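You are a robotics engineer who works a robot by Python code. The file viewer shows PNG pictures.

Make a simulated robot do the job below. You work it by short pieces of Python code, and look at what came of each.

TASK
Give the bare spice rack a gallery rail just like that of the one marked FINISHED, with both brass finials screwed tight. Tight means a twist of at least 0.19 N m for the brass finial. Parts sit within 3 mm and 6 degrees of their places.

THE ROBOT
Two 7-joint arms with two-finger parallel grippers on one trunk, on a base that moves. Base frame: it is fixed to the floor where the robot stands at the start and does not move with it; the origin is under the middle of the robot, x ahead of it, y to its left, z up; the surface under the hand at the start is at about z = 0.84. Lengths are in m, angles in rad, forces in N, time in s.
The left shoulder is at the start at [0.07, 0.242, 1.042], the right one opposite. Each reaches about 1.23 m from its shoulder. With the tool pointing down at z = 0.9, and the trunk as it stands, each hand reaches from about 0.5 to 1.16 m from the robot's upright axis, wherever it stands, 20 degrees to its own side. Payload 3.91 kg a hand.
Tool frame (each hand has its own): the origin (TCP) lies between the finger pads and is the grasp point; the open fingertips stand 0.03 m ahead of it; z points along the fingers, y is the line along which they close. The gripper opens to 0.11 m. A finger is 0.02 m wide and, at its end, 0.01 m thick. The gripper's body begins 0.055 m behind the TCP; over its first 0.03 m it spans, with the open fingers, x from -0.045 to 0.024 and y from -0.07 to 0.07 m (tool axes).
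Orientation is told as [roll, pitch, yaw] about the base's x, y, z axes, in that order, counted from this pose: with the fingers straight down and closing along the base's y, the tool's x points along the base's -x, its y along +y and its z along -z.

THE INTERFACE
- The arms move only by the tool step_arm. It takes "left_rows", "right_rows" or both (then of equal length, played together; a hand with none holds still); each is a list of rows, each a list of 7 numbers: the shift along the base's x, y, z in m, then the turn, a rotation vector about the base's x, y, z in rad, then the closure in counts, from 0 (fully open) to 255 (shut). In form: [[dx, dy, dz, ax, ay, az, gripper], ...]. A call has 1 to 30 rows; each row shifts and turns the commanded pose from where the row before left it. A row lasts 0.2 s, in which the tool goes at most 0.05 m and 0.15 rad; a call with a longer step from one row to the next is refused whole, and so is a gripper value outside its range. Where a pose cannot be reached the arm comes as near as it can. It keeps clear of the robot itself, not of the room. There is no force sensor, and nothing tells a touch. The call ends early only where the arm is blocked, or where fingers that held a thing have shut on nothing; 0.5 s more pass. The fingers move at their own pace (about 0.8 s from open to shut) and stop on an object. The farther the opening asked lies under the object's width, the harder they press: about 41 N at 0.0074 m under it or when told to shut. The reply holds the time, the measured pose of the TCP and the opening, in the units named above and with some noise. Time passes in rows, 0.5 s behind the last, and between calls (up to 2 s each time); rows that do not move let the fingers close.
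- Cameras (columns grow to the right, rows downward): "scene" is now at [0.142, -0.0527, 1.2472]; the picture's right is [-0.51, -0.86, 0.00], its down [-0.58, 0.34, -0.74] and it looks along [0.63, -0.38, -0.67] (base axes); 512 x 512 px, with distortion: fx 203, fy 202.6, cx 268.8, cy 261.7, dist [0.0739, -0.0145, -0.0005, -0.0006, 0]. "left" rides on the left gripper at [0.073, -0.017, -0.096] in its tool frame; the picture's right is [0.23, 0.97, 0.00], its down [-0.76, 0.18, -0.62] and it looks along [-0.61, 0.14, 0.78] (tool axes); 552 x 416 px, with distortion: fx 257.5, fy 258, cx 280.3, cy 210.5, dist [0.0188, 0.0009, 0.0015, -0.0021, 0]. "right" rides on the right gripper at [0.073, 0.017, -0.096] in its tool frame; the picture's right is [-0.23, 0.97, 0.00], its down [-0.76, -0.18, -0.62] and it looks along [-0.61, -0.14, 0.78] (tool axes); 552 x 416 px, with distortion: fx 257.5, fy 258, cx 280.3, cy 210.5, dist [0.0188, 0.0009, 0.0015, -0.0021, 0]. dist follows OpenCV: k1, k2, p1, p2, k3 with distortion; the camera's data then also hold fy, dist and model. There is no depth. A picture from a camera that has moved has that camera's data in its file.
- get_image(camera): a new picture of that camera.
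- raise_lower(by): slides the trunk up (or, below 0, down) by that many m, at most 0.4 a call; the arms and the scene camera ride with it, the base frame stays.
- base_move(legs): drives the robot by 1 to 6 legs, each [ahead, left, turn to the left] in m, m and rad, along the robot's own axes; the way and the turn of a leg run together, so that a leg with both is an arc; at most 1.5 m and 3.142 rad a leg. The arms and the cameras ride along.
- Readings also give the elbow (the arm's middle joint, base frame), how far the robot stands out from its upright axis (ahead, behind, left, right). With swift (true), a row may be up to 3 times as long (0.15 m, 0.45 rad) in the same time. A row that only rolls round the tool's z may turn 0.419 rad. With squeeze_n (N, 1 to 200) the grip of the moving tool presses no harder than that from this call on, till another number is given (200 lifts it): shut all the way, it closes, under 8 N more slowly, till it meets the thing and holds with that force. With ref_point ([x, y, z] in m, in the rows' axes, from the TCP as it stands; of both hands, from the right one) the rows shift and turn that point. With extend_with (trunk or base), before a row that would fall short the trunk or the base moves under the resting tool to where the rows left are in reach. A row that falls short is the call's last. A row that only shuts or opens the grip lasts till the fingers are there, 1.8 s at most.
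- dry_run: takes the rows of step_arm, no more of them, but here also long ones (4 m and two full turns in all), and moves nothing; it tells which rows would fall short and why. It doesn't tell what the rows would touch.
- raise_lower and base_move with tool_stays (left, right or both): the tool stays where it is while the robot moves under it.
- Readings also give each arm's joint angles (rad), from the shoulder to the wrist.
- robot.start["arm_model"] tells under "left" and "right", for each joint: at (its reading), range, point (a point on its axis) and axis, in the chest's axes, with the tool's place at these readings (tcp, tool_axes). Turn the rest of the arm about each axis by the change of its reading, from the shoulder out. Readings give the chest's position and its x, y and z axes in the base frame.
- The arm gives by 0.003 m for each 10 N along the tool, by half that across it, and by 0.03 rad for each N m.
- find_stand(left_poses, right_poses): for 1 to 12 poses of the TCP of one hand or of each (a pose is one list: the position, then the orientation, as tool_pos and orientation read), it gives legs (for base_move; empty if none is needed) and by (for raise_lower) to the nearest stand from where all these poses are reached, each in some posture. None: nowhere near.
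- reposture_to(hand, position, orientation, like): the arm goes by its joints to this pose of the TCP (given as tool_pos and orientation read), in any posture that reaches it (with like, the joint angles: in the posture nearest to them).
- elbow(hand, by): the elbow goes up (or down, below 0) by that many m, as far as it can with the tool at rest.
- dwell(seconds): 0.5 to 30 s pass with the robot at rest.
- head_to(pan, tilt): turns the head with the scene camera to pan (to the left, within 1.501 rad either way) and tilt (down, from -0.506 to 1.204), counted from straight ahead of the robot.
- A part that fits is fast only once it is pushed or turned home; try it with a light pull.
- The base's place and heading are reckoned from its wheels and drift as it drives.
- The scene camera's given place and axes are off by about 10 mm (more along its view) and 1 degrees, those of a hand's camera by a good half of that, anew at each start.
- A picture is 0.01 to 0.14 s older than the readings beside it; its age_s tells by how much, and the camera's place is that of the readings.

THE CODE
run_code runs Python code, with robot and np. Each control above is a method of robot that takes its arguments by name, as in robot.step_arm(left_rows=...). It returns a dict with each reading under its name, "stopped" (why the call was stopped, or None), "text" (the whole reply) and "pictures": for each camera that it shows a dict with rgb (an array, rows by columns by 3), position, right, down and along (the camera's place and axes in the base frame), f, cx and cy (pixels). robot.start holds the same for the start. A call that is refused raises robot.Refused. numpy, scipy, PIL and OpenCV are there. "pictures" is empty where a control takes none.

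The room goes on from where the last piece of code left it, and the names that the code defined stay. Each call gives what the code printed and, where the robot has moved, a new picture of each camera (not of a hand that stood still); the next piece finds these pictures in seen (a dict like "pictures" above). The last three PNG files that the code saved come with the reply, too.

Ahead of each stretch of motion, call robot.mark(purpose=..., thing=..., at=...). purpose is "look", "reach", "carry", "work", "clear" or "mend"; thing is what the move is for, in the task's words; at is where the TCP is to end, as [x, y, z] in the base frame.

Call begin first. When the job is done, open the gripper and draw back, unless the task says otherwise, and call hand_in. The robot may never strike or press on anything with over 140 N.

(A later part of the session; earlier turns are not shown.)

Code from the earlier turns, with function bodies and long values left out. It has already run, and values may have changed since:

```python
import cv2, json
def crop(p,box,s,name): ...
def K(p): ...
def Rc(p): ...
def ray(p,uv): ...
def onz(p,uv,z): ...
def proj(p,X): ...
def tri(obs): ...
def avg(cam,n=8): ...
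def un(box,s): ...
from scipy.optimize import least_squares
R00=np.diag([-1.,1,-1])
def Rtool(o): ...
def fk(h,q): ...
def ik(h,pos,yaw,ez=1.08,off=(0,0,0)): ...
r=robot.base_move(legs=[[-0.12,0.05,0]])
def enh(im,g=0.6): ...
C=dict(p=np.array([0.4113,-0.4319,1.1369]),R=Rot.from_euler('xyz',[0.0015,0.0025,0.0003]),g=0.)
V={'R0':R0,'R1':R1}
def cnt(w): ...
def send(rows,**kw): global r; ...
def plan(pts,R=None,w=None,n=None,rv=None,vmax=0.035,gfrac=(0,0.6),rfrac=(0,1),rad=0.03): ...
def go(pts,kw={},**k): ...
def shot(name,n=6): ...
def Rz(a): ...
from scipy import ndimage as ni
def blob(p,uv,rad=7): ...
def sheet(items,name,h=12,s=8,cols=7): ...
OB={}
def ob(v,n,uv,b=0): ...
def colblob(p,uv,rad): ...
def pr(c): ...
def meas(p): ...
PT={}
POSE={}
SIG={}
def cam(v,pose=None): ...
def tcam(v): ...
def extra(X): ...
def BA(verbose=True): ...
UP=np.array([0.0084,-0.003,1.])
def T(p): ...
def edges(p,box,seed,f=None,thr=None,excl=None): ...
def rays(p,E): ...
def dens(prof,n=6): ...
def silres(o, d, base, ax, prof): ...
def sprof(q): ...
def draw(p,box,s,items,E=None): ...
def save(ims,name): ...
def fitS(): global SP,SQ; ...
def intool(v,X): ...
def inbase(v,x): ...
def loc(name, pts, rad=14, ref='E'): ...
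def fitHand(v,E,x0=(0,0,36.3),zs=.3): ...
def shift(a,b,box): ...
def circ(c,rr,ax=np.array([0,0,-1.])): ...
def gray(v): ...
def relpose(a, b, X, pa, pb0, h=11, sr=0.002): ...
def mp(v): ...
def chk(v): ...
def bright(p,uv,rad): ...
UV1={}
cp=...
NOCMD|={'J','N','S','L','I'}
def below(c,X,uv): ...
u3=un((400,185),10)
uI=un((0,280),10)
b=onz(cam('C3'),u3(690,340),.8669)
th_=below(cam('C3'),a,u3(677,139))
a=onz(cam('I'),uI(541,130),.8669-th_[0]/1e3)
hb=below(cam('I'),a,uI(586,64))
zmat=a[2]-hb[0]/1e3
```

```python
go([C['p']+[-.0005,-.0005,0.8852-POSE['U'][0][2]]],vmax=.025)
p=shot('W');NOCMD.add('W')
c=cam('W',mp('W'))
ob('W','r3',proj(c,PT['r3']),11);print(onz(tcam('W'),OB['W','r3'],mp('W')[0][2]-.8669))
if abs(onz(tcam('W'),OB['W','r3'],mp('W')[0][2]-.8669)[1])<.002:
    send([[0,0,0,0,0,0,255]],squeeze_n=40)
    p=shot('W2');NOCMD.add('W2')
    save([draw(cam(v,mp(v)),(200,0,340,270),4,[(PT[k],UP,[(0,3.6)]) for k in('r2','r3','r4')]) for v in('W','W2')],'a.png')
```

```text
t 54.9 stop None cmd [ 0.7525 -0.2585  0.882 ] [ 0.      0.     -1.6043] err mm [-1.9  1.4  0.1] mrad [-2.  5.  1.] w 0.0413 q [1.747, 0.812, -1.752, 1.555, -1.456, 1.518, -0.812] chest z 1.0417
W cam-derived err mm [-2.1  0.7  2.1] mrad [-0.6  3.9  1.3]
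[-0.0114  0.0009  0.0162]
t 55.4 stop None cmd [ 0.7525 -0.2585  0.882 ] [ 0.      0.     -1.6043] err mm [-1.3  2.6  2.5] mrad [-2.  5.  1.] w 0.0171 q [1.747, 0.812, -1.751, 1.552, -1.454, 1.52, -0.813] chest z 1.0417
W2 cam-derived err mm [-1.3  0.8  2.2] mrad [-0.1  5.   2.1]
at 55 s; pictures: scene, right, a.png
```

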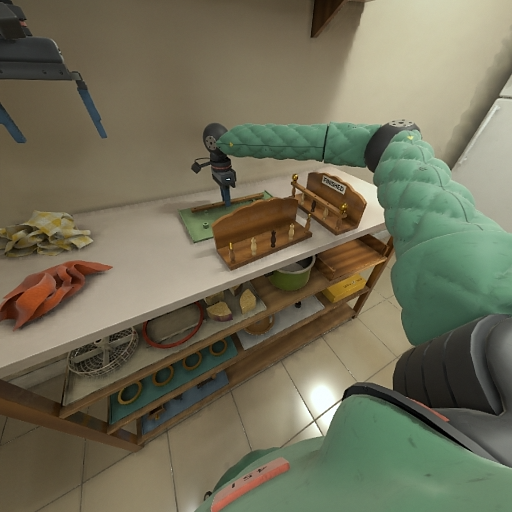

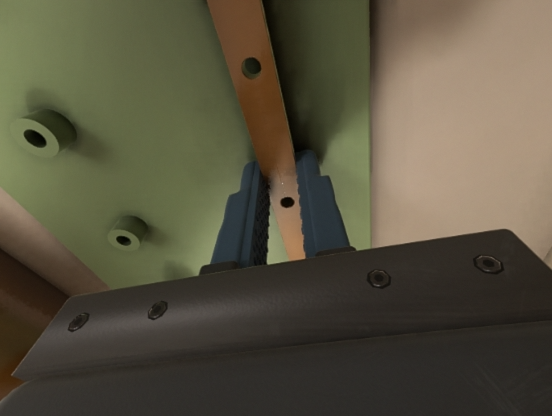

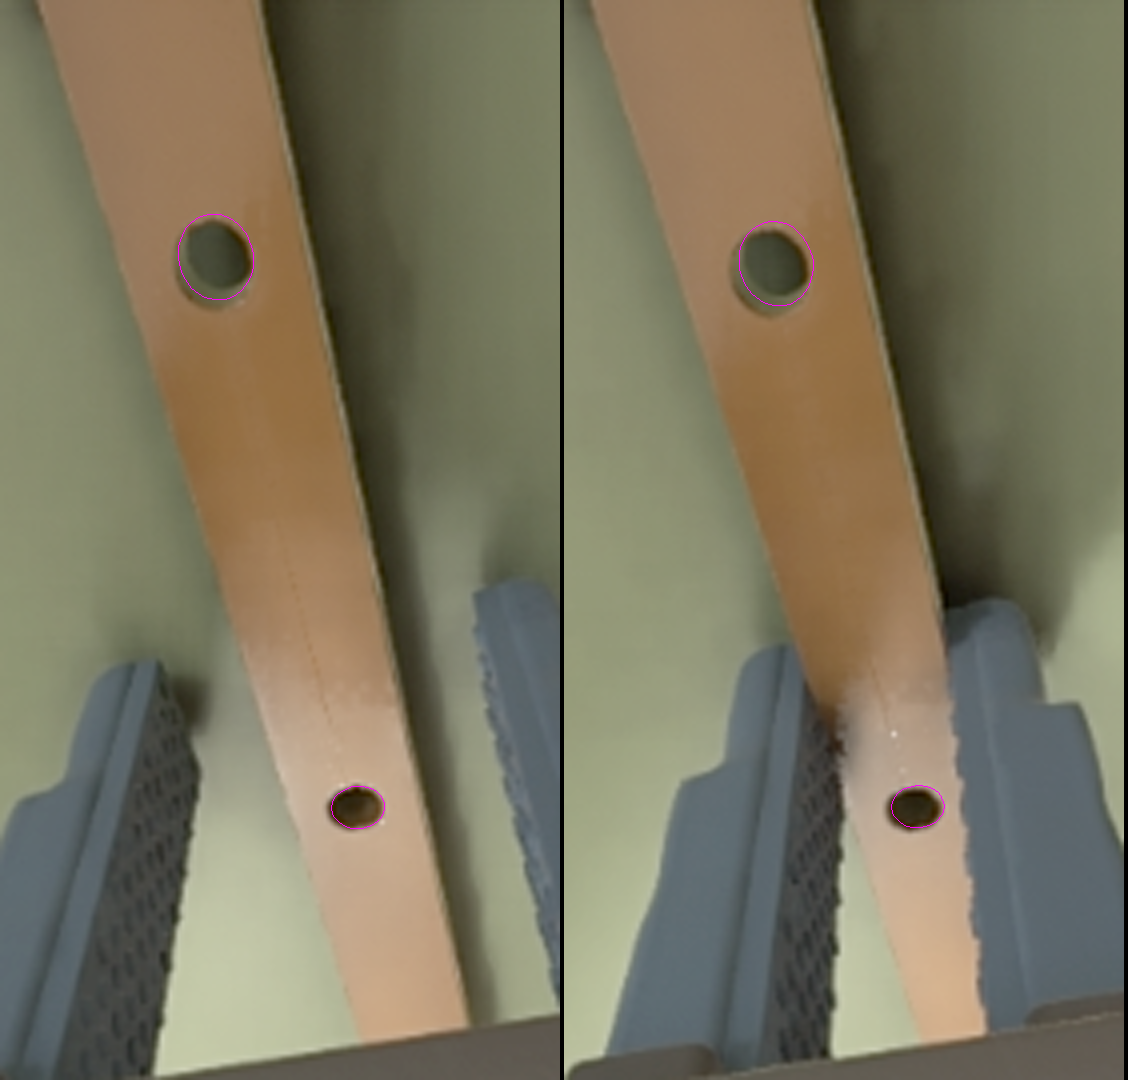

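```python
ey=np.array([-.032,1,0]);tg=PT['h2']+ey*.0115;tg[2]=0.9312
robot.mark(purpose="carry",thing="gallery rail",at=[float(v) for v in tg])
OFFR=np.array([-.0018,.0016,.002]);g=tg-OFFR
go([[C['p'][0],C['p'][1],1.04],[g[0],g[1],1.04],[g[0],g[1],0.968]],R=Rz(-np.pi/2+0.032),vmax=0.035,rad=0.06,rfrac=(.15,.8))
p=shot('X');NOCMD.add('X')
c=cam('X',mp('X'))
save([draw(c,(120,0,460,280),4,[(PT[k],UP,sprof(SQ)) for k in('h1','h2','h3')])],'a.png')
print(shift('W2','X',(279,194,296,211)))
```

```text
t 59.7 stop None cmd [ 0.4366 -0.2633  0.968 ] [ 0.      0.     -1.5388] err mm [-0.3  1.   2.9] mrad [-1.  4. -4.] w 0.0171 q [1.918, 1.204, -1.674, 2.292, -1.337, 1.656, -0.508] chest z 1.0402
X cam-derived err mm [-0.8  1.4  2.1] mrad [ 0.8  2.6 -3.9]
[-0.3259  0.2415]
at 60 s; pictures: scene, right, a.png
```

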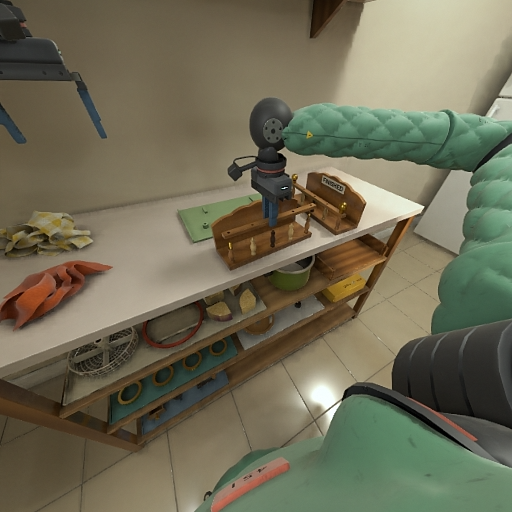

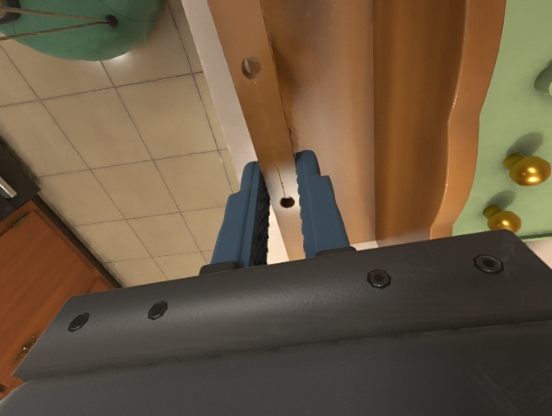

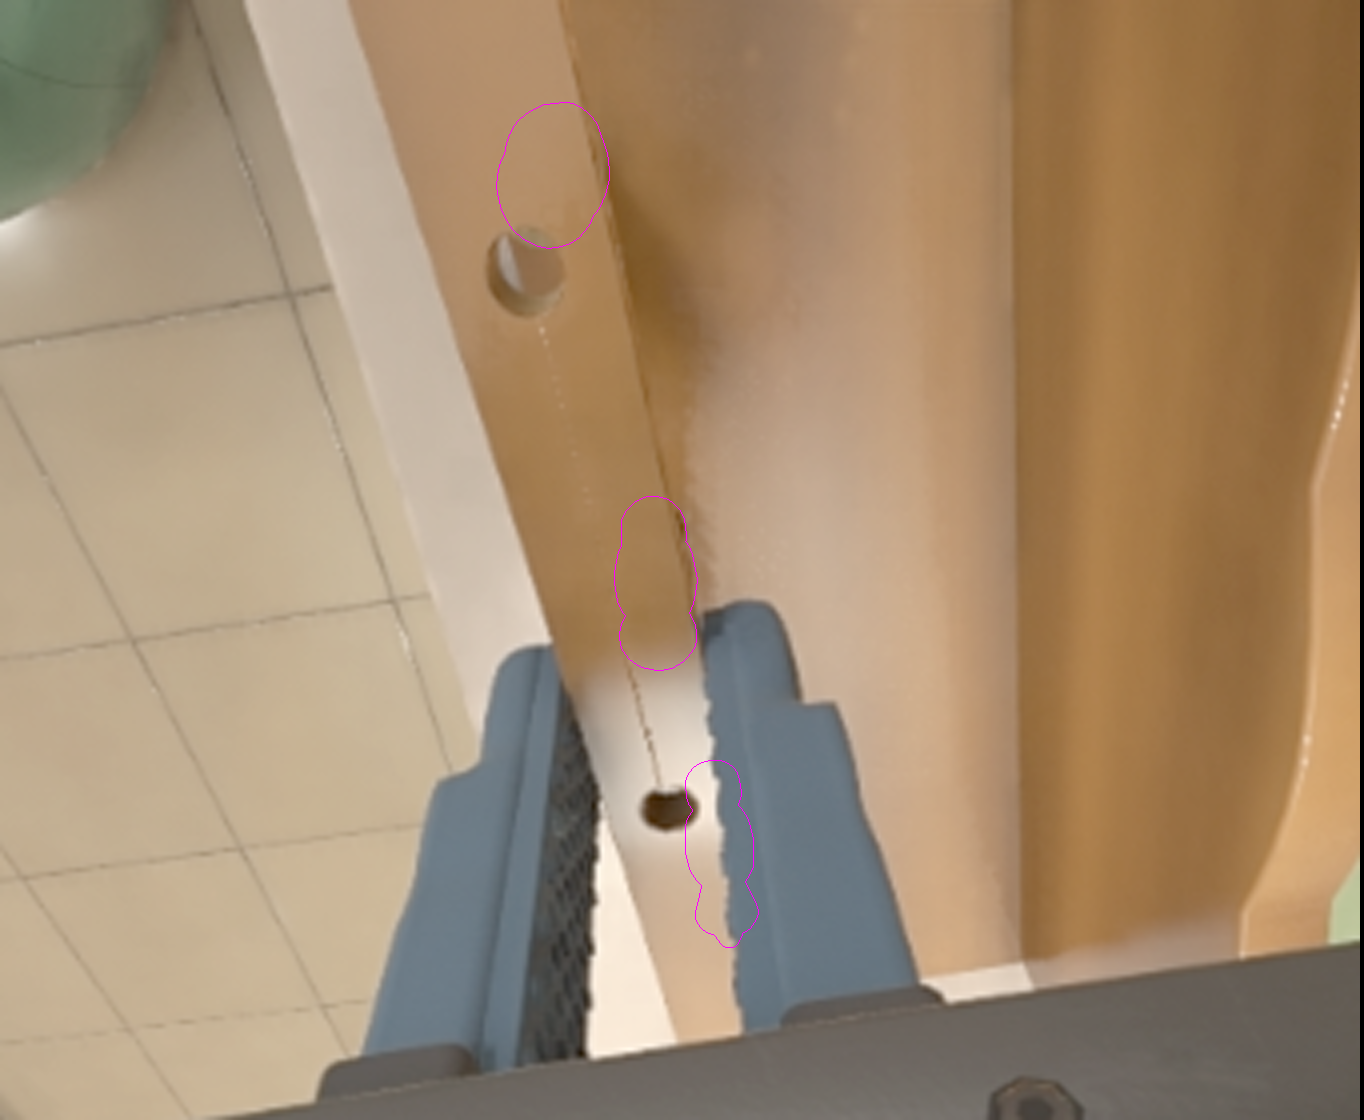

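```python
def lin_edge(p,c,A,B,n=60,w=3.5,minq=3,keep=None):
    X=np.array(A)+np.linspace(0,1,n)[:,None]*(np.array(B)-A);U=proj(c,X);t=np.gradient(U,axis=0);t/=np.linalg.norm(t,axis=1)[:,None];nn=np.c_[t[:,1],-t[:,0]]
    k=np.arange(-w,w+.01,.1);im=p['rgb'].astype(float);g=0
    for i in range(3):
        a=0
        for sft in(-1,0,1):
            Q=(U+sft*t)[:,None]+nn[:,None]*k[None,:,None];a=a+ni.map_coordinates(im[...,i],[Q[...,1],Q[...,0]],order=3,mode='nearest')/3
        g=g+ni.gaussian_filter1d(a,6,axis=1,order=1,mode='nearest')**2
    j=g.argmax(1);q=np.sqrt(g.max(1))*10;ok=(j>5)&(j<len(k)-6)&(q>minq)&(U[:,1]>3)&(U[:,0]>3)&(U[:,0]<548)
    E=U+nn*k[j][:,None]
    if keep:ok&=keep(E)
    return E[ok]
def plane(c,E,z):
    o,d=rays(c,E);return o+d*((z-o[2])/d[:,2])[:,None]
def rfit(x,y):
    s=least_squares(lambda q:(q[0]+q[1]*x-y*1e3)/.08,[y.mean()*1e3,0],loss='soft_l1');return s.x.round(2),len(x),round(float(np.median(abs(s.fun))*.08),3)
def circ_edge(p,c,X,rr,w=2.5):
    a=np.linspace(0,2*np.pi,40,endpoint=False)[:,None];U=proj(c,np.array(X)+rr*(np.cos(a)*[1,0,0]+np.sin(a)*[0,1,0]));nn=U-U.mean(0);nn/=np.linalg.norm(nn,axis=1)[:,None]
    k=np.arange(-w,w+.01,.1);Q=U[:,None]+nn[:,None]*k[None,:,None]
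    g=sum(ni.gaussian_filter1d(ni.map_coordinates(p['rgb'][...,i].astype(float),[Q[...,1],Q[...,0]],order=3),5,axis=1,order=1,mode='nearest')**2 for i in range(3))
    E=U+nn*k[g.argmax(1)][:,None];P=plane(c,E,X[2])*1e3
    s=least_squares(lambda q:(np.hypot(P[:,0]-q[0],P[:,1]-q[1])-q[2])/.08,[X[0]*1e3,X[1]*1e3,rr*1e3],loss='cauchy');return s.x.round(2)
ZR=.0172
for v in('W2','X'):
    t=tcam(v)
    E=lin_edge(V[v],t,[.068,-.009,ZR],[-.062,-.009,ZR],90,keep=lambda E:(E[:,1]<155)|((E[:,1]>212)&(E[:,1]<257)));P=plane(t,E,ZR);print(v,'left edge',rfit(P[:,0],P[:,1]))
    E=lin_edge(V[v],t,[.068,.009,ZR+.009],[.016,.009,ZR+.009],50,w=2);P=plane(t,E,ZR+.009);print(v,'right edge',rfit(P[:,0],P[:,1]))
    print('r4',circ_edge(V[v],t,[.0552,0,ZR],.0037,1.5),'r3',circ_edge(V[v],t,[-.0123,0,ZR],.0036))
h2=PT['h2'].copy();ey=np.array([-.032,1,0]);ey/=np.linalg.norm(ey);ex=np.cross(ey,[0,0,1.])
def rk(x,y,z=0): return h2+x*ex+y*ey+[0,0,z]
def tork(P): return np.c_[(P-h2)@ex,(P-h2)@ey]
def rackfit(v,pose):
    c=cam(v,pose)
    E=lin_edge(V[v],c,rk(.076,.08),rk(.076,-.14),90,keep=lambda E:E[:,1]<238);P=tork(plane(c,E,h2[2]));print('junction x0,slope',rfit(P[:,1],P[:,0]))
    E=lin_edge(V[v],c,rk(.05,-.15),rk(.072,-.15),15,w=2.5)
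    if len(E):P=tork(plane(c,E,h2[2]));print('end y',np.median(P[:,1]))
    E=lin_edge(V[v],c,rk(-.013,.056),rk(-.013,.04),40,w=2.5,keep=lambda E:(E[:,1]>62)&(E[:,1]<70))
    if len(E):P=tork(plane(c,E,h2[2]));print('front x',np.median(P[:,0]),len(E))
rackfit('X',mp('X'))
POSE['X']=mp('X');print(tork(np.array([inbase('X',[x,0,ZR+.009]) for x in(.1227,-.0123,-.1473)])),[inbase('X',[x,0,ZR+.009])[2] for x in(.1227,-.0123,-.1473)])
for v in('S','N','J','D'):
    c=cam(v);E=lin_edge(V[v],c,rk(.076,.14),rk(.076,-.14),90,w=2.5,keep=lambda E:(E[:,0]<195)|(E[:,0]>365));P=tork(plane(c,E,h2[2]));print(v,'junction',rfit(P[:,1],P[:,0]))
    E=lin_edge(V[v],c,rk(-.013,.14),rk(-.013,-.14),90,w=2.5);P=tork(plane(c,E,h2[2]));print(v,'front',rfit(P[:,1],P[:,0]))
```

```text
W2 left edge (array([-8.88,  0.65]), 61, 0.136)
W2 right edge (array([ 9.18, -2.1 ]), 50, 0.02)
r4 [54.91 -0.18  3.8 ] r3 [-12.29  -0.08   3.78]
X left edge (array([-8.82,  0.15]), 61, 0.031)
X right edge (array([ 9.36, -7.21]), 38, 0.23)
r4 [54.99 -0.13  3.85] r3 [-12.17   0.02   4.  ]
junction x0,slope (array([74.67, -4.66]), 85, 0.06)
end y -0.15085283452322987
front x -0.013441150129945017 13
[[ 0.0017  0.1338]
 [ 0.0011 -0.0012]
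 [ 0.0006 -0.1362]] [np.float64(0.9442830467625135), np.float64(0.9442902486518776), np.float64(0.9442974505412417)]
S junction (array([75.21, -1.12]), 31, 0.067)
S front (array([-12.98,  -1.64]), 89, 0.078)
N junction (array([75.35, -0.02]), 43, 0.093)
N front (array([-13.06,  -0.7 ]), 78, 0.057)
J junction (array([75.41,  0.32]), 44, 0.065)
J front (array([-12.9 ,  -0.34]), 82, 0.076)
D junction (array([75.28, -0.01]), 47, 0.131)
D front (array([-12.83,   0.4 ]), 81, 0.056)
at 60 s; pictures: none, as the robot has not moved
```

```python
go([C['p']+[-.0013,.0005,-.0155]],rv=[0,0,.0065],n=4)
p=shot('Y',10);NOCMD.add('Y');POSE['Y']=mp('Y')
def railrep(v):
    rackfit(v,POSE[v]);P=np.array([inbase(v,[x,0,ZR+.009]) for x in(.1226,-.0124,-.1474)]);print('rail in rack frame',(tork(P)*1e3).round(2).tolist(),P[:,2])
railrep('Y')
def lookhole(v):
    c=cam(v);b=(232,48,272,88);im=V[v]['rgb'][48:88,232:272].astype(float);im=np.clip((im-np.percentile(im,1,axis=(0,1)))/(np.ptp(np.percentile(im,[1,99.5],axis=(0,1)),axis=0))*255,0,255).astype('u1')
    save([cv2.resize(im,None,fx=16,fy=16,interpolation=cv2.INTER_CUBIC),draw(c,b,16,[(rk(0,.0675,.0578),UP,[(0,1.5)]),(rk(0,.0675,.05),UP,[(0,6.5)]),(rk(0,.0675,.05),UP,[(0,3.1)]),(rk(0,.0675,.026),UP,[(0,8)])])],'a.png')
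lookhole('Y')
```

```text
t 61.0 stop None cmd [ 0.4353 -0.2628  0.9525] [ 0.      0.     -1.5323] err mm [-1.8  0.4  1.2] mrad [-0.  3. -1.] w 0.0171 q [1.925, 1.208, -1.714, 2.304, -1.358, 1.627, -0.513] chest z 1.0396
Y cam-derived err mm [-1.9  1.   1.3] mrad [ 1.4  1.9 -3. ]
junction x0,slope (array([74.07, -2.37]), 66, 0.109)
front x -0.014013142595378433 8
rail in rack frame [[-2.0, 133.78], [-1.37, -1.22], [-0.74, -136.22]] [0.9277 0.9276 0.9275]
at 61 s; pictures: scene, right, a.png
```

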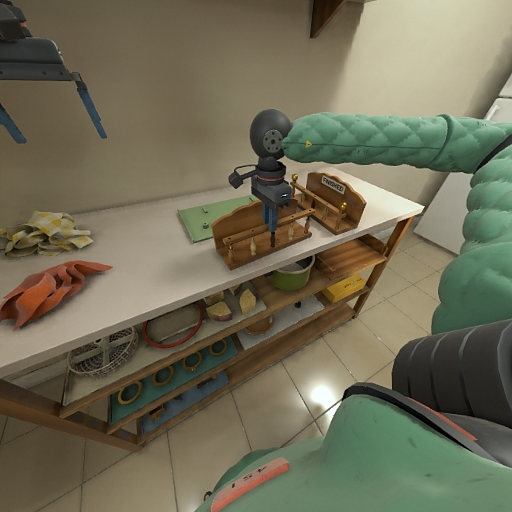

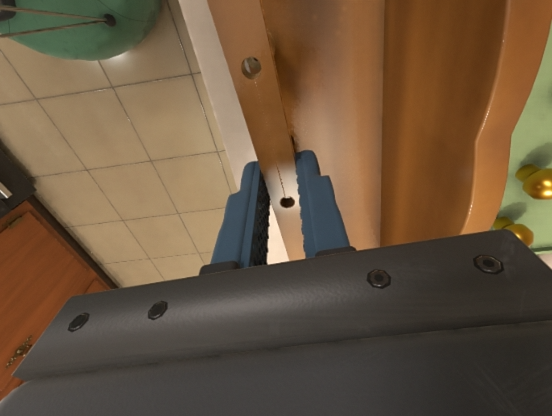

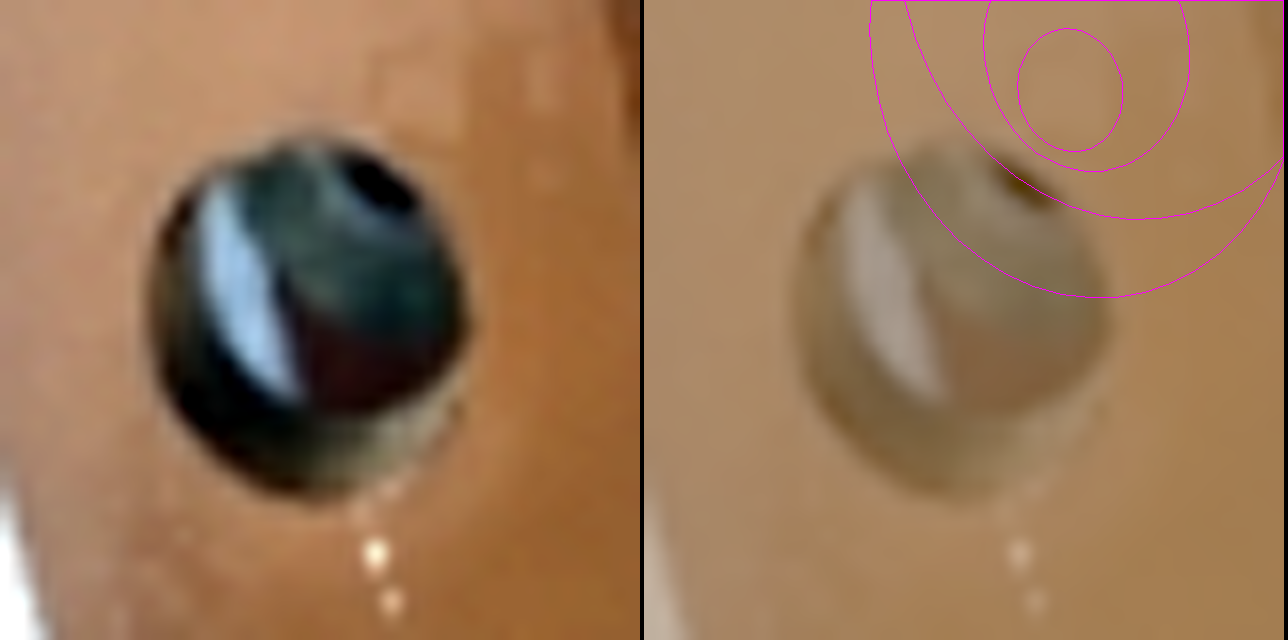

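```python
def railin(v):
    t=tcam(v);print('in hand: r4',circ_edge(V[v],t,[.055,0,ZR],.0038,1.5),'r3',blob(V[v],[287,202],9),end=' ')
    E=lin_edge(V[v],t,[.068,-.009,ZR],[-.062,-.009,ZR],90,keep=lambda E:(E[:,1]<155)|((E[:,1]>212)&(E[:,1]<257)));P=plane(t,E,ZR);print('left edge',rfit(P[:,0],P[:,1]))
railin('Y')
go([C['p']+[.0003,0,-.0062]],rv=[0,0,-.002],n=4,rfrac=(0,.5))
p=shot('Y2',10);NOCMD.add('Y2');POSE['Y2']=mp('Y2');railrep('Y2');railin('Y2');lookhole('Y2')
```

```text
in hand: r4 [54.91 -0.19  3.88] r3 (array([286.7227, 202.0701]), np.float64(12.19387164044313)) left edge (array([-8.81,  0.08]), 61, 0.029)
t 62.1 stop None cmd [ 0.4356 -0.2628  0.9463] [ 0.      0.     -1.5343] err mm [-2.   1.9  2. ] mrad [-0.  3.  1.] w 0.0171 q [1.915, 1.21, -1.716, 2.307, -1.368, 1.62, -0.513] chest z 1.0403
Y2 cam-derived err mm [-1.7  2.2  2.4] mrad [-0.1  2.9 -1.4]
junction x0,slope (array([74.52, -4.99]), 73, 0.074)
front x -0.013562608154290072 2
rail in rack frame [[-1.61, 135.08], [-1.01, 0.08], [-0.41, -134.92]] [0.9223 0.9223 0.9223]
in hand: r4 [54.89 -0.22  3.86] r3 (array([286.7271, 202.0932]), np.float64(12.184078675425786)) left edge (array([-8.82,  0.06]), 61, 0.026)
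at 62 s; pictures: scene, right, a.png
```

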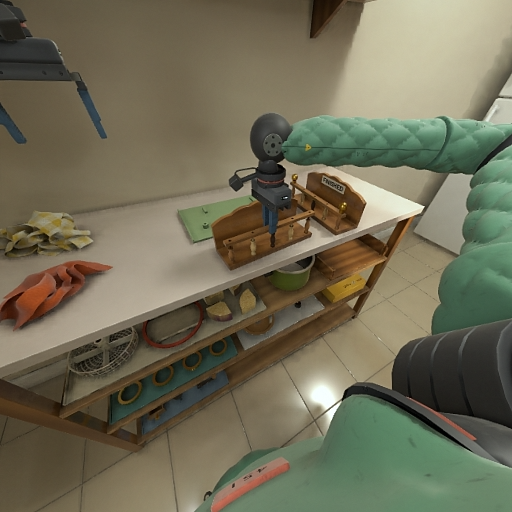

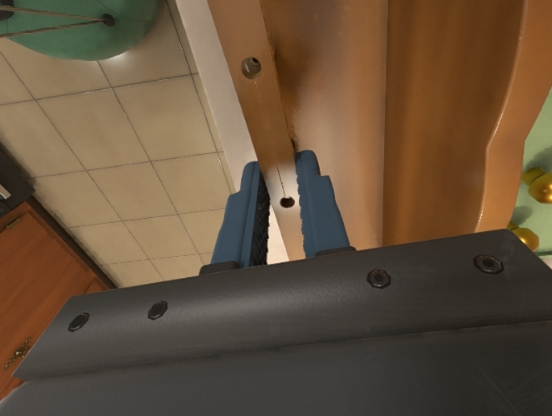

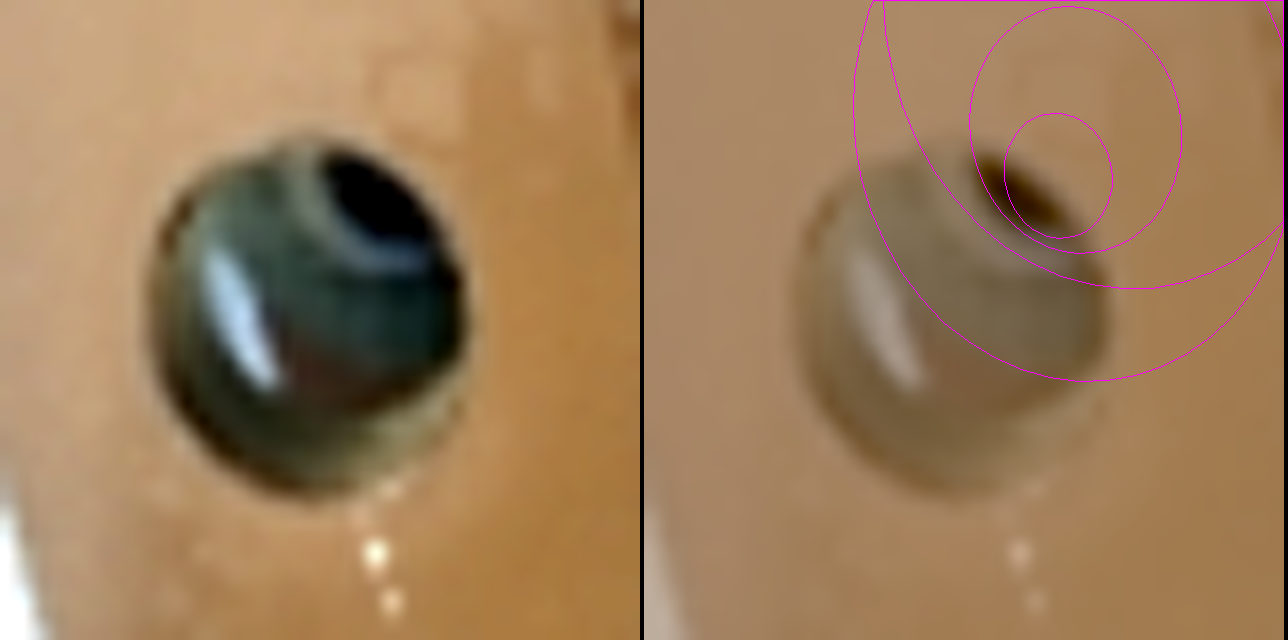

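```python
go([C['p']+[.0001,-.0002,-.0185]],n=8)
p=shot('Y3',10);NOCMD.add('Y3');POSE['Y3']=mp('Y3');railrep('Y3');railin('Y3');lookhole('Y3')
s=avg('scene');crop(s,(205,185,325,275),10,'b.png')
```

```text
t 63.9 stop None cmd [ 0.4357 -0.263   0.9278] [ 0.      0.     -1.5343] err mm [-2.5  1.1  5. ] mrad [-1.  3.  1.] w 0.0171 q [1.888, 1.211, -1.724, 2.311, -1.396, 1.604, -0.513] chest z 1.041
Y3 cam-derived err mm [-3.   1.1  4.8] mrad [-0.5  3.3 -2. ]
junction x0,slope (array([74.72, 12.13]), 42, 0.273)
end y -0.15220192316196965
rail in rack frame [[-2.41, 133.97], [-1.85, -1.03], [-1.29, -136.02]] [0.9064 0.9065 0.9066]
in hand: r4 [54.89 -0.22  3.83] r3 (array([286.7303, 201.8488]), np.float64(12.409766388183753)) left edge (array([-8.82, -0.03]), 61, 0.019)
at 64 s; pictures: scene, right, a.png, b.png
```

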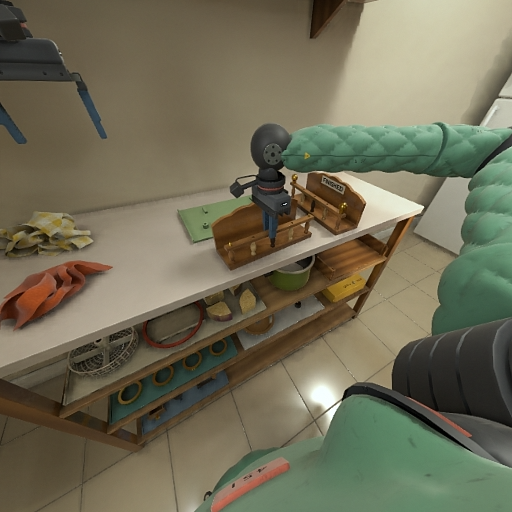

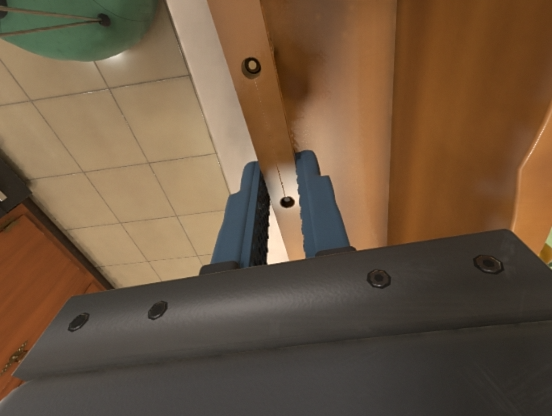

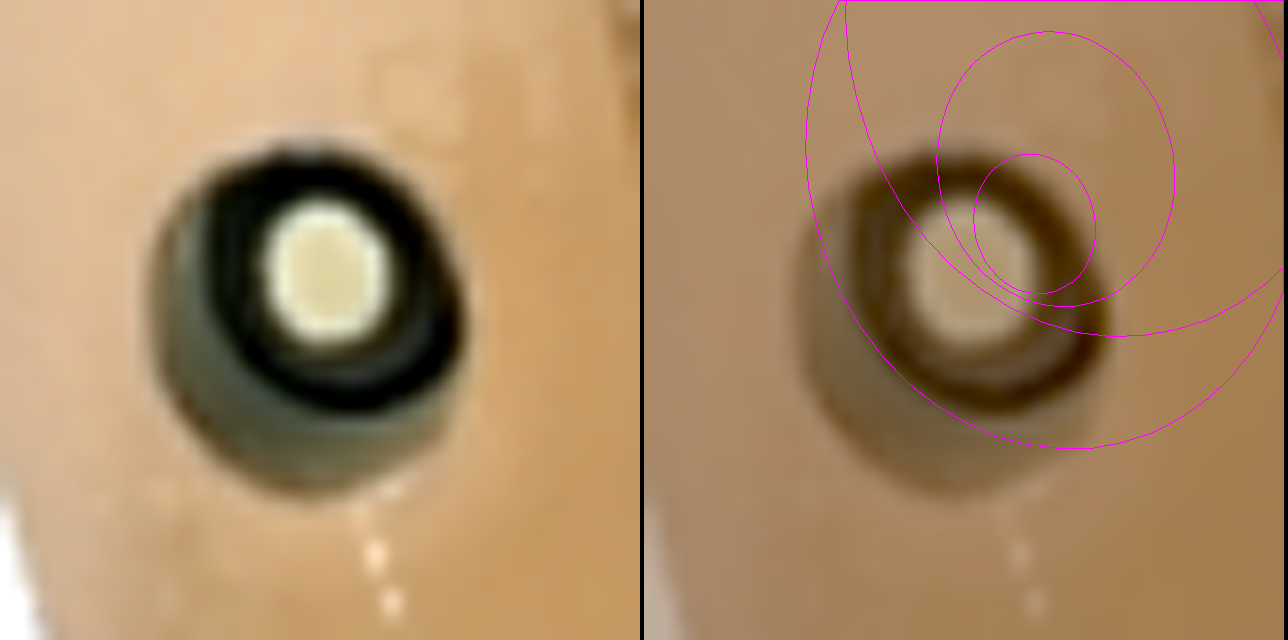

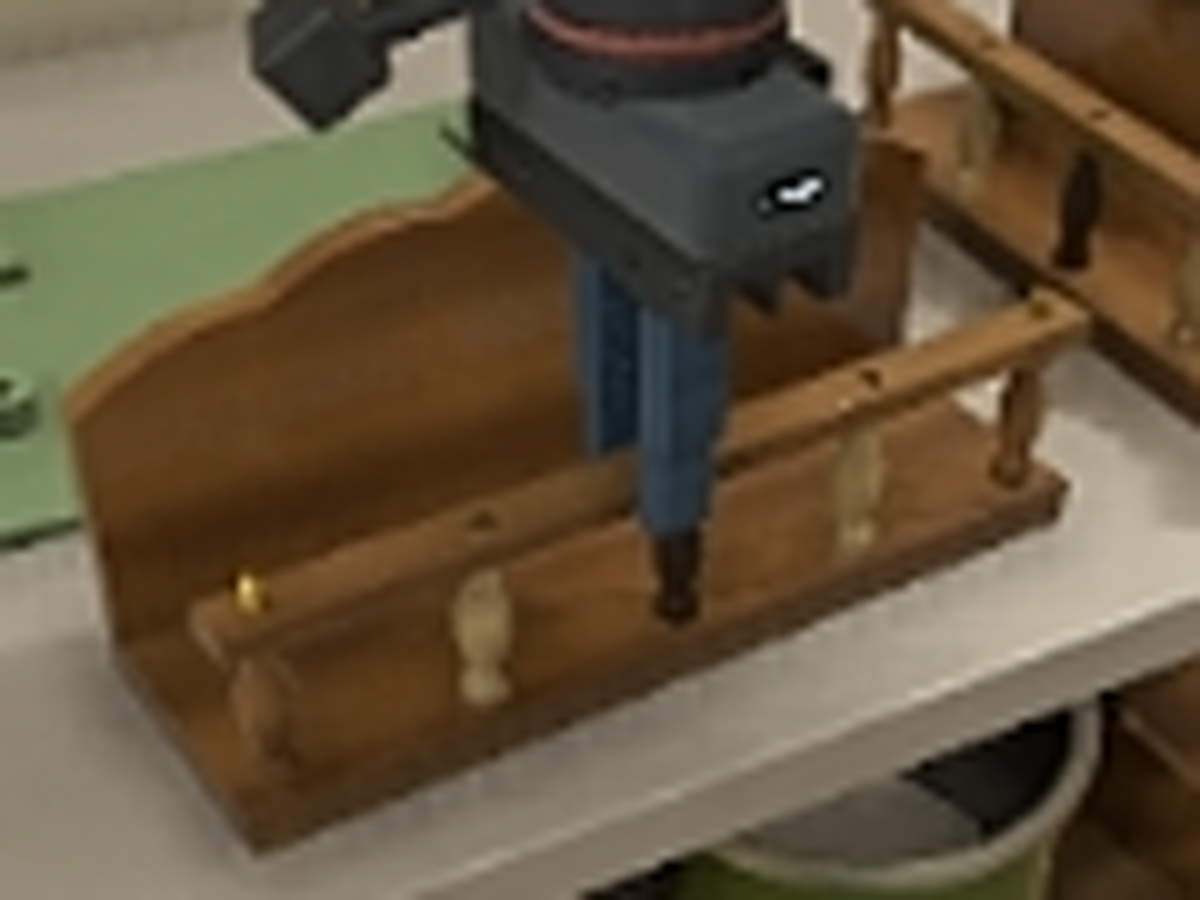

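```python
fy=lambda a:(a[...,0]-a[...,2])/(a[...,0]+a[...,2]+1)
FE={('C','f1'):((38,172,115,240),(72,200)),('C','f2'):((133,158,198,222),(160,180)),('C3','f1'):((92,135,150,188),(118,152)),('C3','f2'):((166,123,217,175),(188,139)),('B','f1'):((128,135,175,180),(148,149)),('B','f2'):((188,124,230,164),(208,139)),('L','f2'):((20,175,100,240),(56,200))}
FD={k:edges(V[k[0]],*b,f=fy,thr=.48) for k,b in FE.items()}
def fprof(q):
    rb,hb,zc,R=q[:4];a=np.radians([-52,-26,0,26,52,75]);return [(0,rb),(hb,rb)]+[(zc+(R+d)*np.sin(t),(R+d)*np.cos(t)) for t,d in zip(a,q[4:10])]+[(zc+R+q[10],.05)]
RY={k:rays(cam(k[0]),E) for k,E in FD.items()}
q0=np.r_[7,6,18,12.5,np.zeros(7)]
def f(x):
    o=[(x[:11]-q0)/np.r_[5,2,5,5,np.ones(7)*.3]]
    for (v,n),(oo,d) in RY.items():
        b=np.r_[x[12+2*(int(n[1])-1):][:2],x[11]]/1e3;o.append(silres(oo,d,b,np.array([0,0,1.]),fprof(x[:11]))/np.linalg.norm(b-oo))
    return np.concatenate(o)
s=least_squares(f,np.r_[q0,850.5,636.5,-405,638.3,-345],loss='soft_l1');FQ=s.x[:11];print(s.cost,len(s.fun),s.x)
FB={n:np.r_[s.x[12+2*i:][:2],s.x[11]]/1e3 for i,n in enumerate(('f1','f2'))};ZU=np.array([0,0,1.])
save([draw(cam(k[0]),FE[k][0],6,[(FB[k[1]],ZU,fprof(FQ))],FD[k]) for k in[('C','f1'),('C','f2'),('L','f2')]],'a.png')
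```

```text
306.08004776403703 666 [   7.4712    3.5014   21.9251   12.5878    0.3094    0.8538   -0.0547   -0.2696   -0.418     0.       -0.      847.5013  637.1697 -405.2779  639.2184
 -345.3872]
at 64 s; pictures: a.png
```

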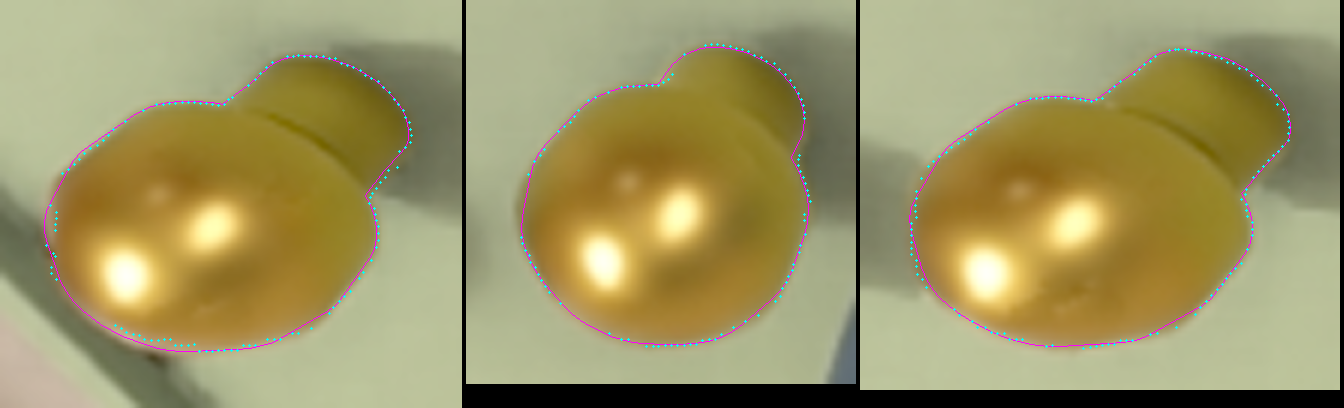

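```python
robot.mark(purpose="clear",thing="gallery rail",at=[0.433,-0.262,0.933])
send([[0,0,.002,0,0,0,cnt(.046)],[0,0,0,0,0,0,cnt(.046)]])
g=np.r_[FB['f1'][:2],0.888]
robot.mark(purpose="reach",thing="brass finial",at=[float(v) for v in g])
g=g-[-.001,.0013,.002]
go([[C['p'][0],C['p'][1],1.03],[g[0],g[1],1.03],g],R=Rz(0.3),vmax=0.04,rad=0.06,rfrac=(.08,.9))
p=shot('F1');NOCMD.add('F1');POSE['F1']=mp('F1')
def fitFin(v,z0,E=None,zs=.3,ts=.3,show='a.png'):
    if E is None:E=edges(V[v],(250,135,315,210),(282,168),f=fy,thr=.48)
    o,d=rays(tcam(v),E)
    def f(x): return np.r_[silres(o,d,x[:3]/1e3,np.array([x[3]/100,x[4]/100,-1]),fprof(FQ))/.2,(x[2]-z0)/zs*5,x[3:]/ts*3]
    s=least_squares(f,np.r_[0,0,z0,0,0],loss='soft_l1');x=s.x;print(v,x,s.cost,len(E))
    save([draw(tcam(v),(235,125,330,225),9,[(x[:3]/1e3,np.array([x[3]/100,x[4]/100,-1.]),fprof(FQ))],E)],show);return x
print(intool('F1',FB['f1']));xf=fitFin('F1',intool('F1',FB['f1'])[2]*1e3)
```

```text
t 64.7 stop None cmd [ 0.4357 -0.263   0.9298] [ 0.      0.     -1.5343] err mm [-1.8  2.9  2.9] mrad [-0.  5.  1.] w 0.046 q [1.888, 1.211, -1.723, 2.313, -1.396, 1.604, -0.511] chest z 1.0408
t 69.2 stop None cmd [ 0.6382 -0.4066  0.886 ] [0.  0.  0.3] err mm [-1.4  2.5  1.2] mrad [-0.  1.  1.] w 0.046 q [1.73, 1.143, -1.688, 1.785, -1.508, 1.58, -2.805] chest z 1.0416
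F1 cam-derived err mm [0.3 1.9 1.6] mrad [ 0.3  3.1 -0.9]
[ 0.0006 -0.0007  0.0399]
F1 [ 1.4739 -0.2582 40.7354  0.0442 -0.0208] 80.04415007203102 105
at 69 s; pictures: scene, right, a.png
```

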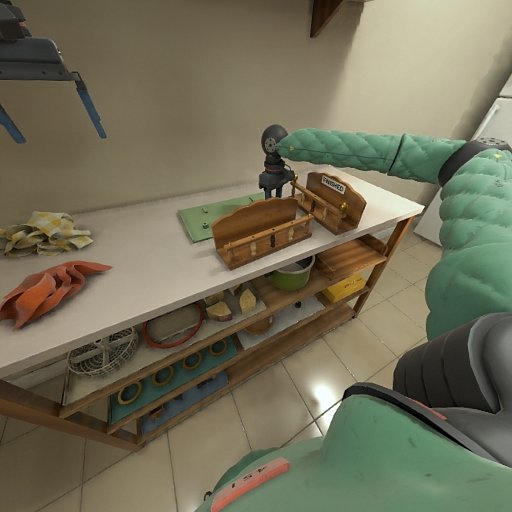

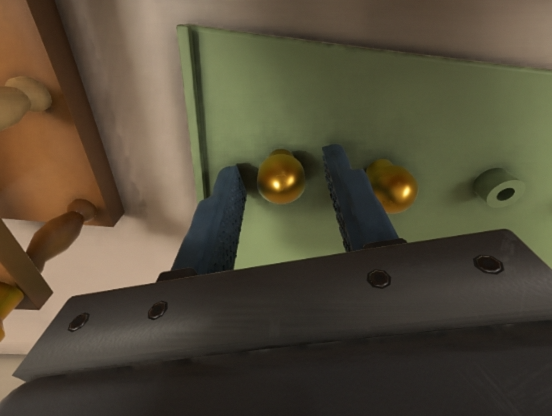

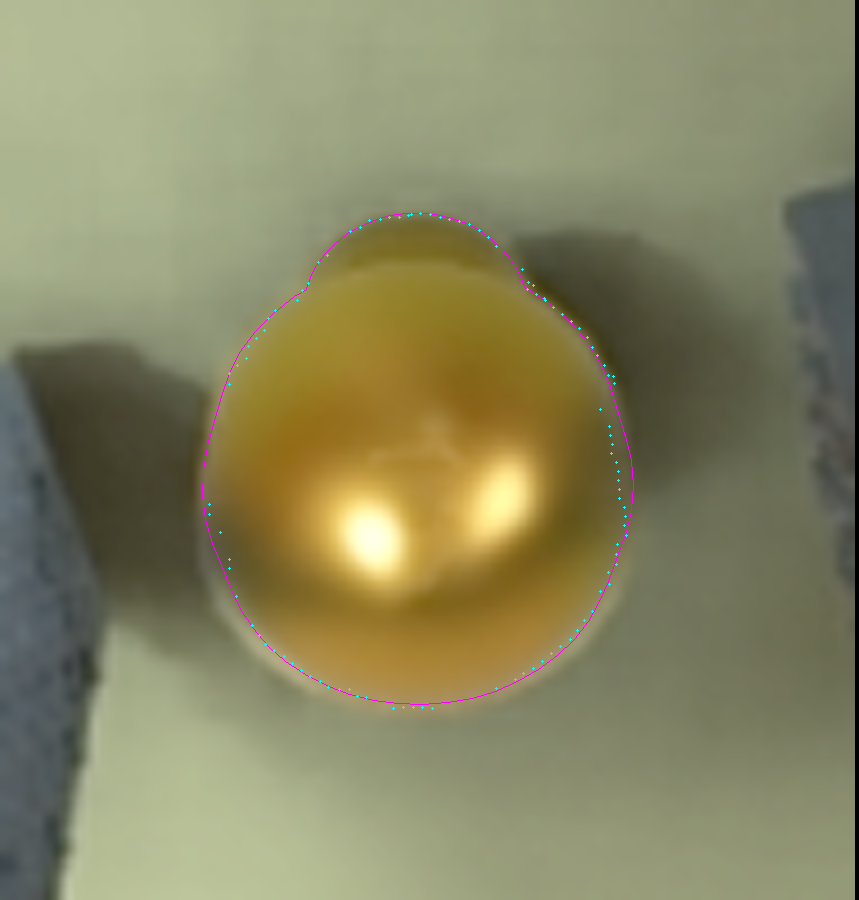

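```python
d=C['R'].as_matrix()@R00@[.0010,-.0003,0]
send([list(d)+[0,0,0,cnt(.036)],[0,0,0,0,0,0,255]],squeeze_n=40)
p=shot('F2');NOCMD.add('F2');POSE['F2']=mp('F2')
E=edges(V['F2'],(250,135,315,210),(282,168),f=fy,thr=.48);E=E[(E[:,1]<163)|(E[:,1]>199)]
xf=fitFin('F2',40.0,E,zs=.1,ts=1)
```

```text
t 70.1 stop None cmd [ 0.6373 -0.4072  0.886 ] [0.  0.  0.3] err mm [-1.   1.5  1.4] mrad [-2. -5. -0.] w 0.0238 q [1.73, 1.148, -1.686, 1.791, -1.513, 1.576, -2.803] chest z 1.0416
F2 cam-derived err mm [-0.4  1.8  2. ] mrad [-2.8 -1.5 -1.7]
F2 [ 0.2571  0.0409 40.003   0.9177 -0.2626] 16.233000658095758 56
at 70 s; pictures: scene, right, a.png
```

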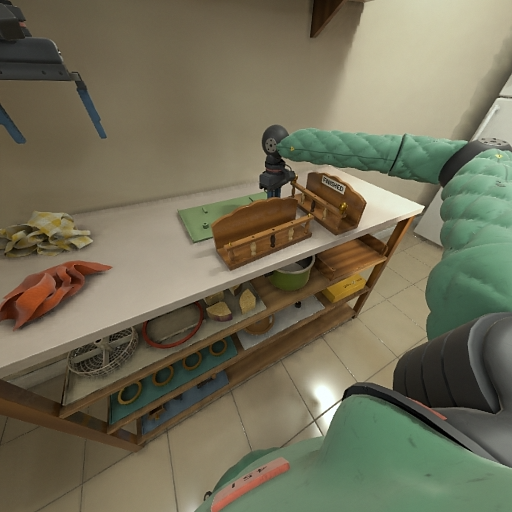

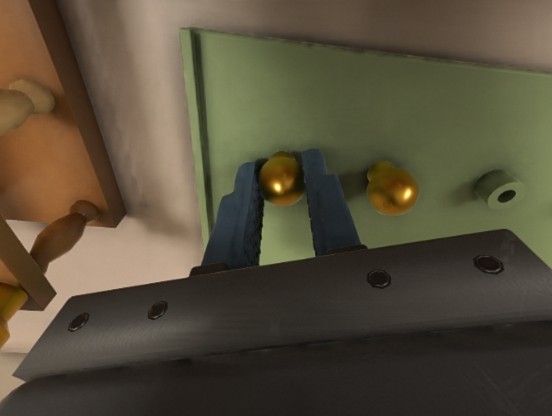

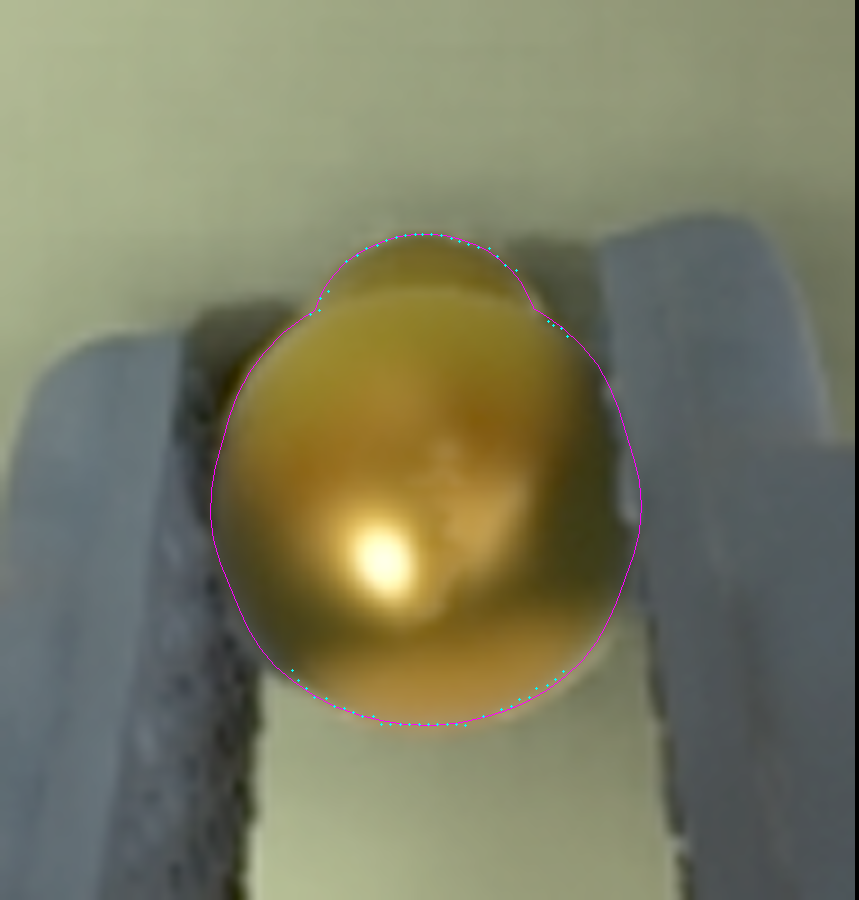

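```python
st=PT['pR']+[-.0002,-.0005,0]
robot.mark(purpose="carry",thing="brass finial",at=[float(st[0]),float(st[1]),0.962])
g=np.r_[st[:2],0.9875]-[-.0015,.0018,.002]
go([[C['p'][0],C['p'][1],1.04],[g[0],g[1],1.04],g],R=Rz(0.45),vmax=0.04,rad=0.06)
p=shot('F3',8);NOCMD.add('F3');POSE['F3']=mp('F3')
fin=np.array([.0003,0,.040])
save([draw(cam('F3'),(245,120,325,215),10,[(PT['pR'],UP,[(0,2.3)]),(inbase('F3',fin),ZU,fprof(FQ))]),draw(cam('F3'),(266,128,298,160),18,[])],'a.png')
```

```text
t 73.0 stop None cmd [ 0.4408 -0.4107  0.9855] [0.   0.   0.45] err mm [-0.1  1.3  1.9] mrad [-1.  2. -3.] w 0.0238 q [1.848, 1.429, -1.56, 2.187, -1.379, 1.777, -2.812] chest z 1.0416
F3 cam-derived err mm [-1.5  2.3  1.5] mrad [-0.4  0.8 -3.2]
at 73 s; pictures: scene, right, a.png
```

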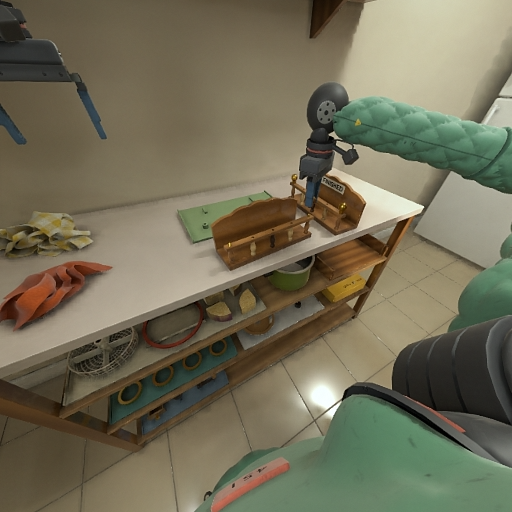

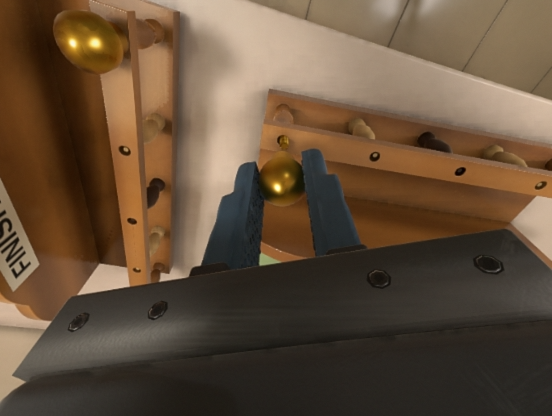

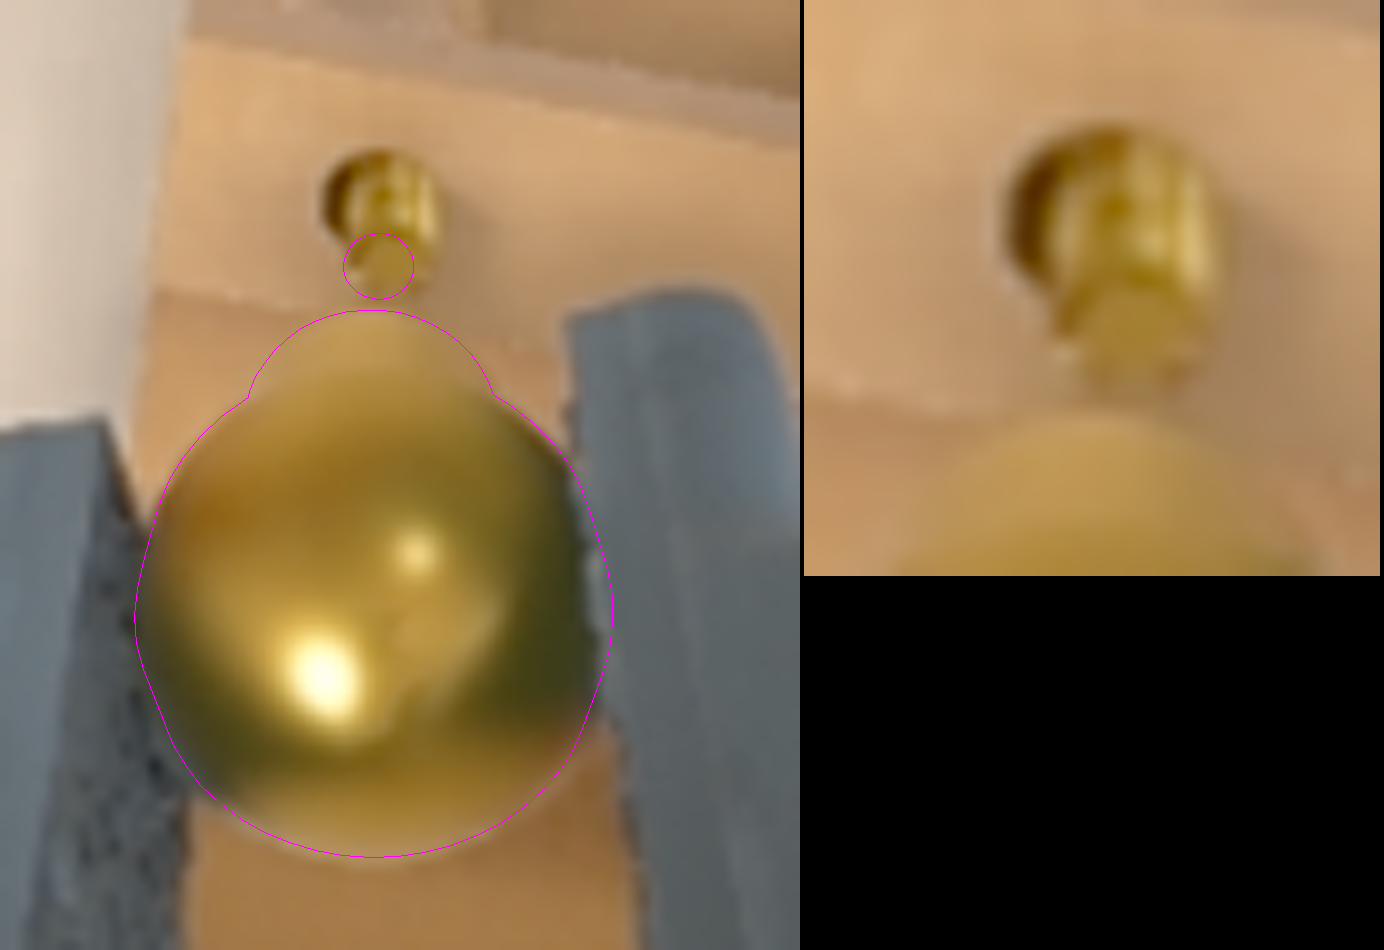

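```python
c=cam('F3');st=onz(c,un((266,128),18)(332,338),.9253);d=st-inbase('F3',fin);print(st,d)
XR=[onz(c,(374.5,156),.915),onz(c,(460,171.5),.915),onz(c,(270,90),.842),onz(c,(263,126),.913),onz(c,(124.5,150.5),.915),onz(c,(131.5,221.5),.915),onz(c,(426,140),.857)]
go([C['p']+d+[0,0,.002]],n=5)
def fchk(v,ref,X):
    shot(v);NOCMD.add(v);POSE[v]=relpose(ref,v,X,POSE[ref],mp(v),h=8);print('stud - finial base (mm)',((st-inbase(v,fin))*1e3).round(2))
    save([draw(cam(v),(235,120,335,215),9,[(st,UP,[(0,2.3)]),(inbase(v,fin),POSE[v][1].apply(ZU),fprof(FQ))])],'a.png')
fchk('F4','F3',XR)
```

```text
[ 0.4393 -0.4074  0.9253] [-0.0004  0.0017 -0.0219]
t 74.3 stop None cmd [ 0.4404 -0.409   0.9656] [0.   0.   0.45] err mm [-1.6  1.9  1.7] mrad [-1.  2. -5.] w 0.0238 q [1.819, 1.436, -1.569, 2.201, -1.405, 1.745, -2.81] chest z 1.0416
F4 cam-derived err mm [-0.7  1.2  1.7] mrad [-0.2  0.3 -3.4]
F4 [-0.18  0.18  0.09  1.86  0.42  1.89] [ 0.19  0.3  -0.05  0.02  0.08  0.22 -0.17 -0.28 -0.04 -0.01  0.07 -0.   -0.01 -0.37]
stud - finial base (mm) [ 0.49 -0.01 -2.07]
at 74 s; pictures: scene, right, a.png
```

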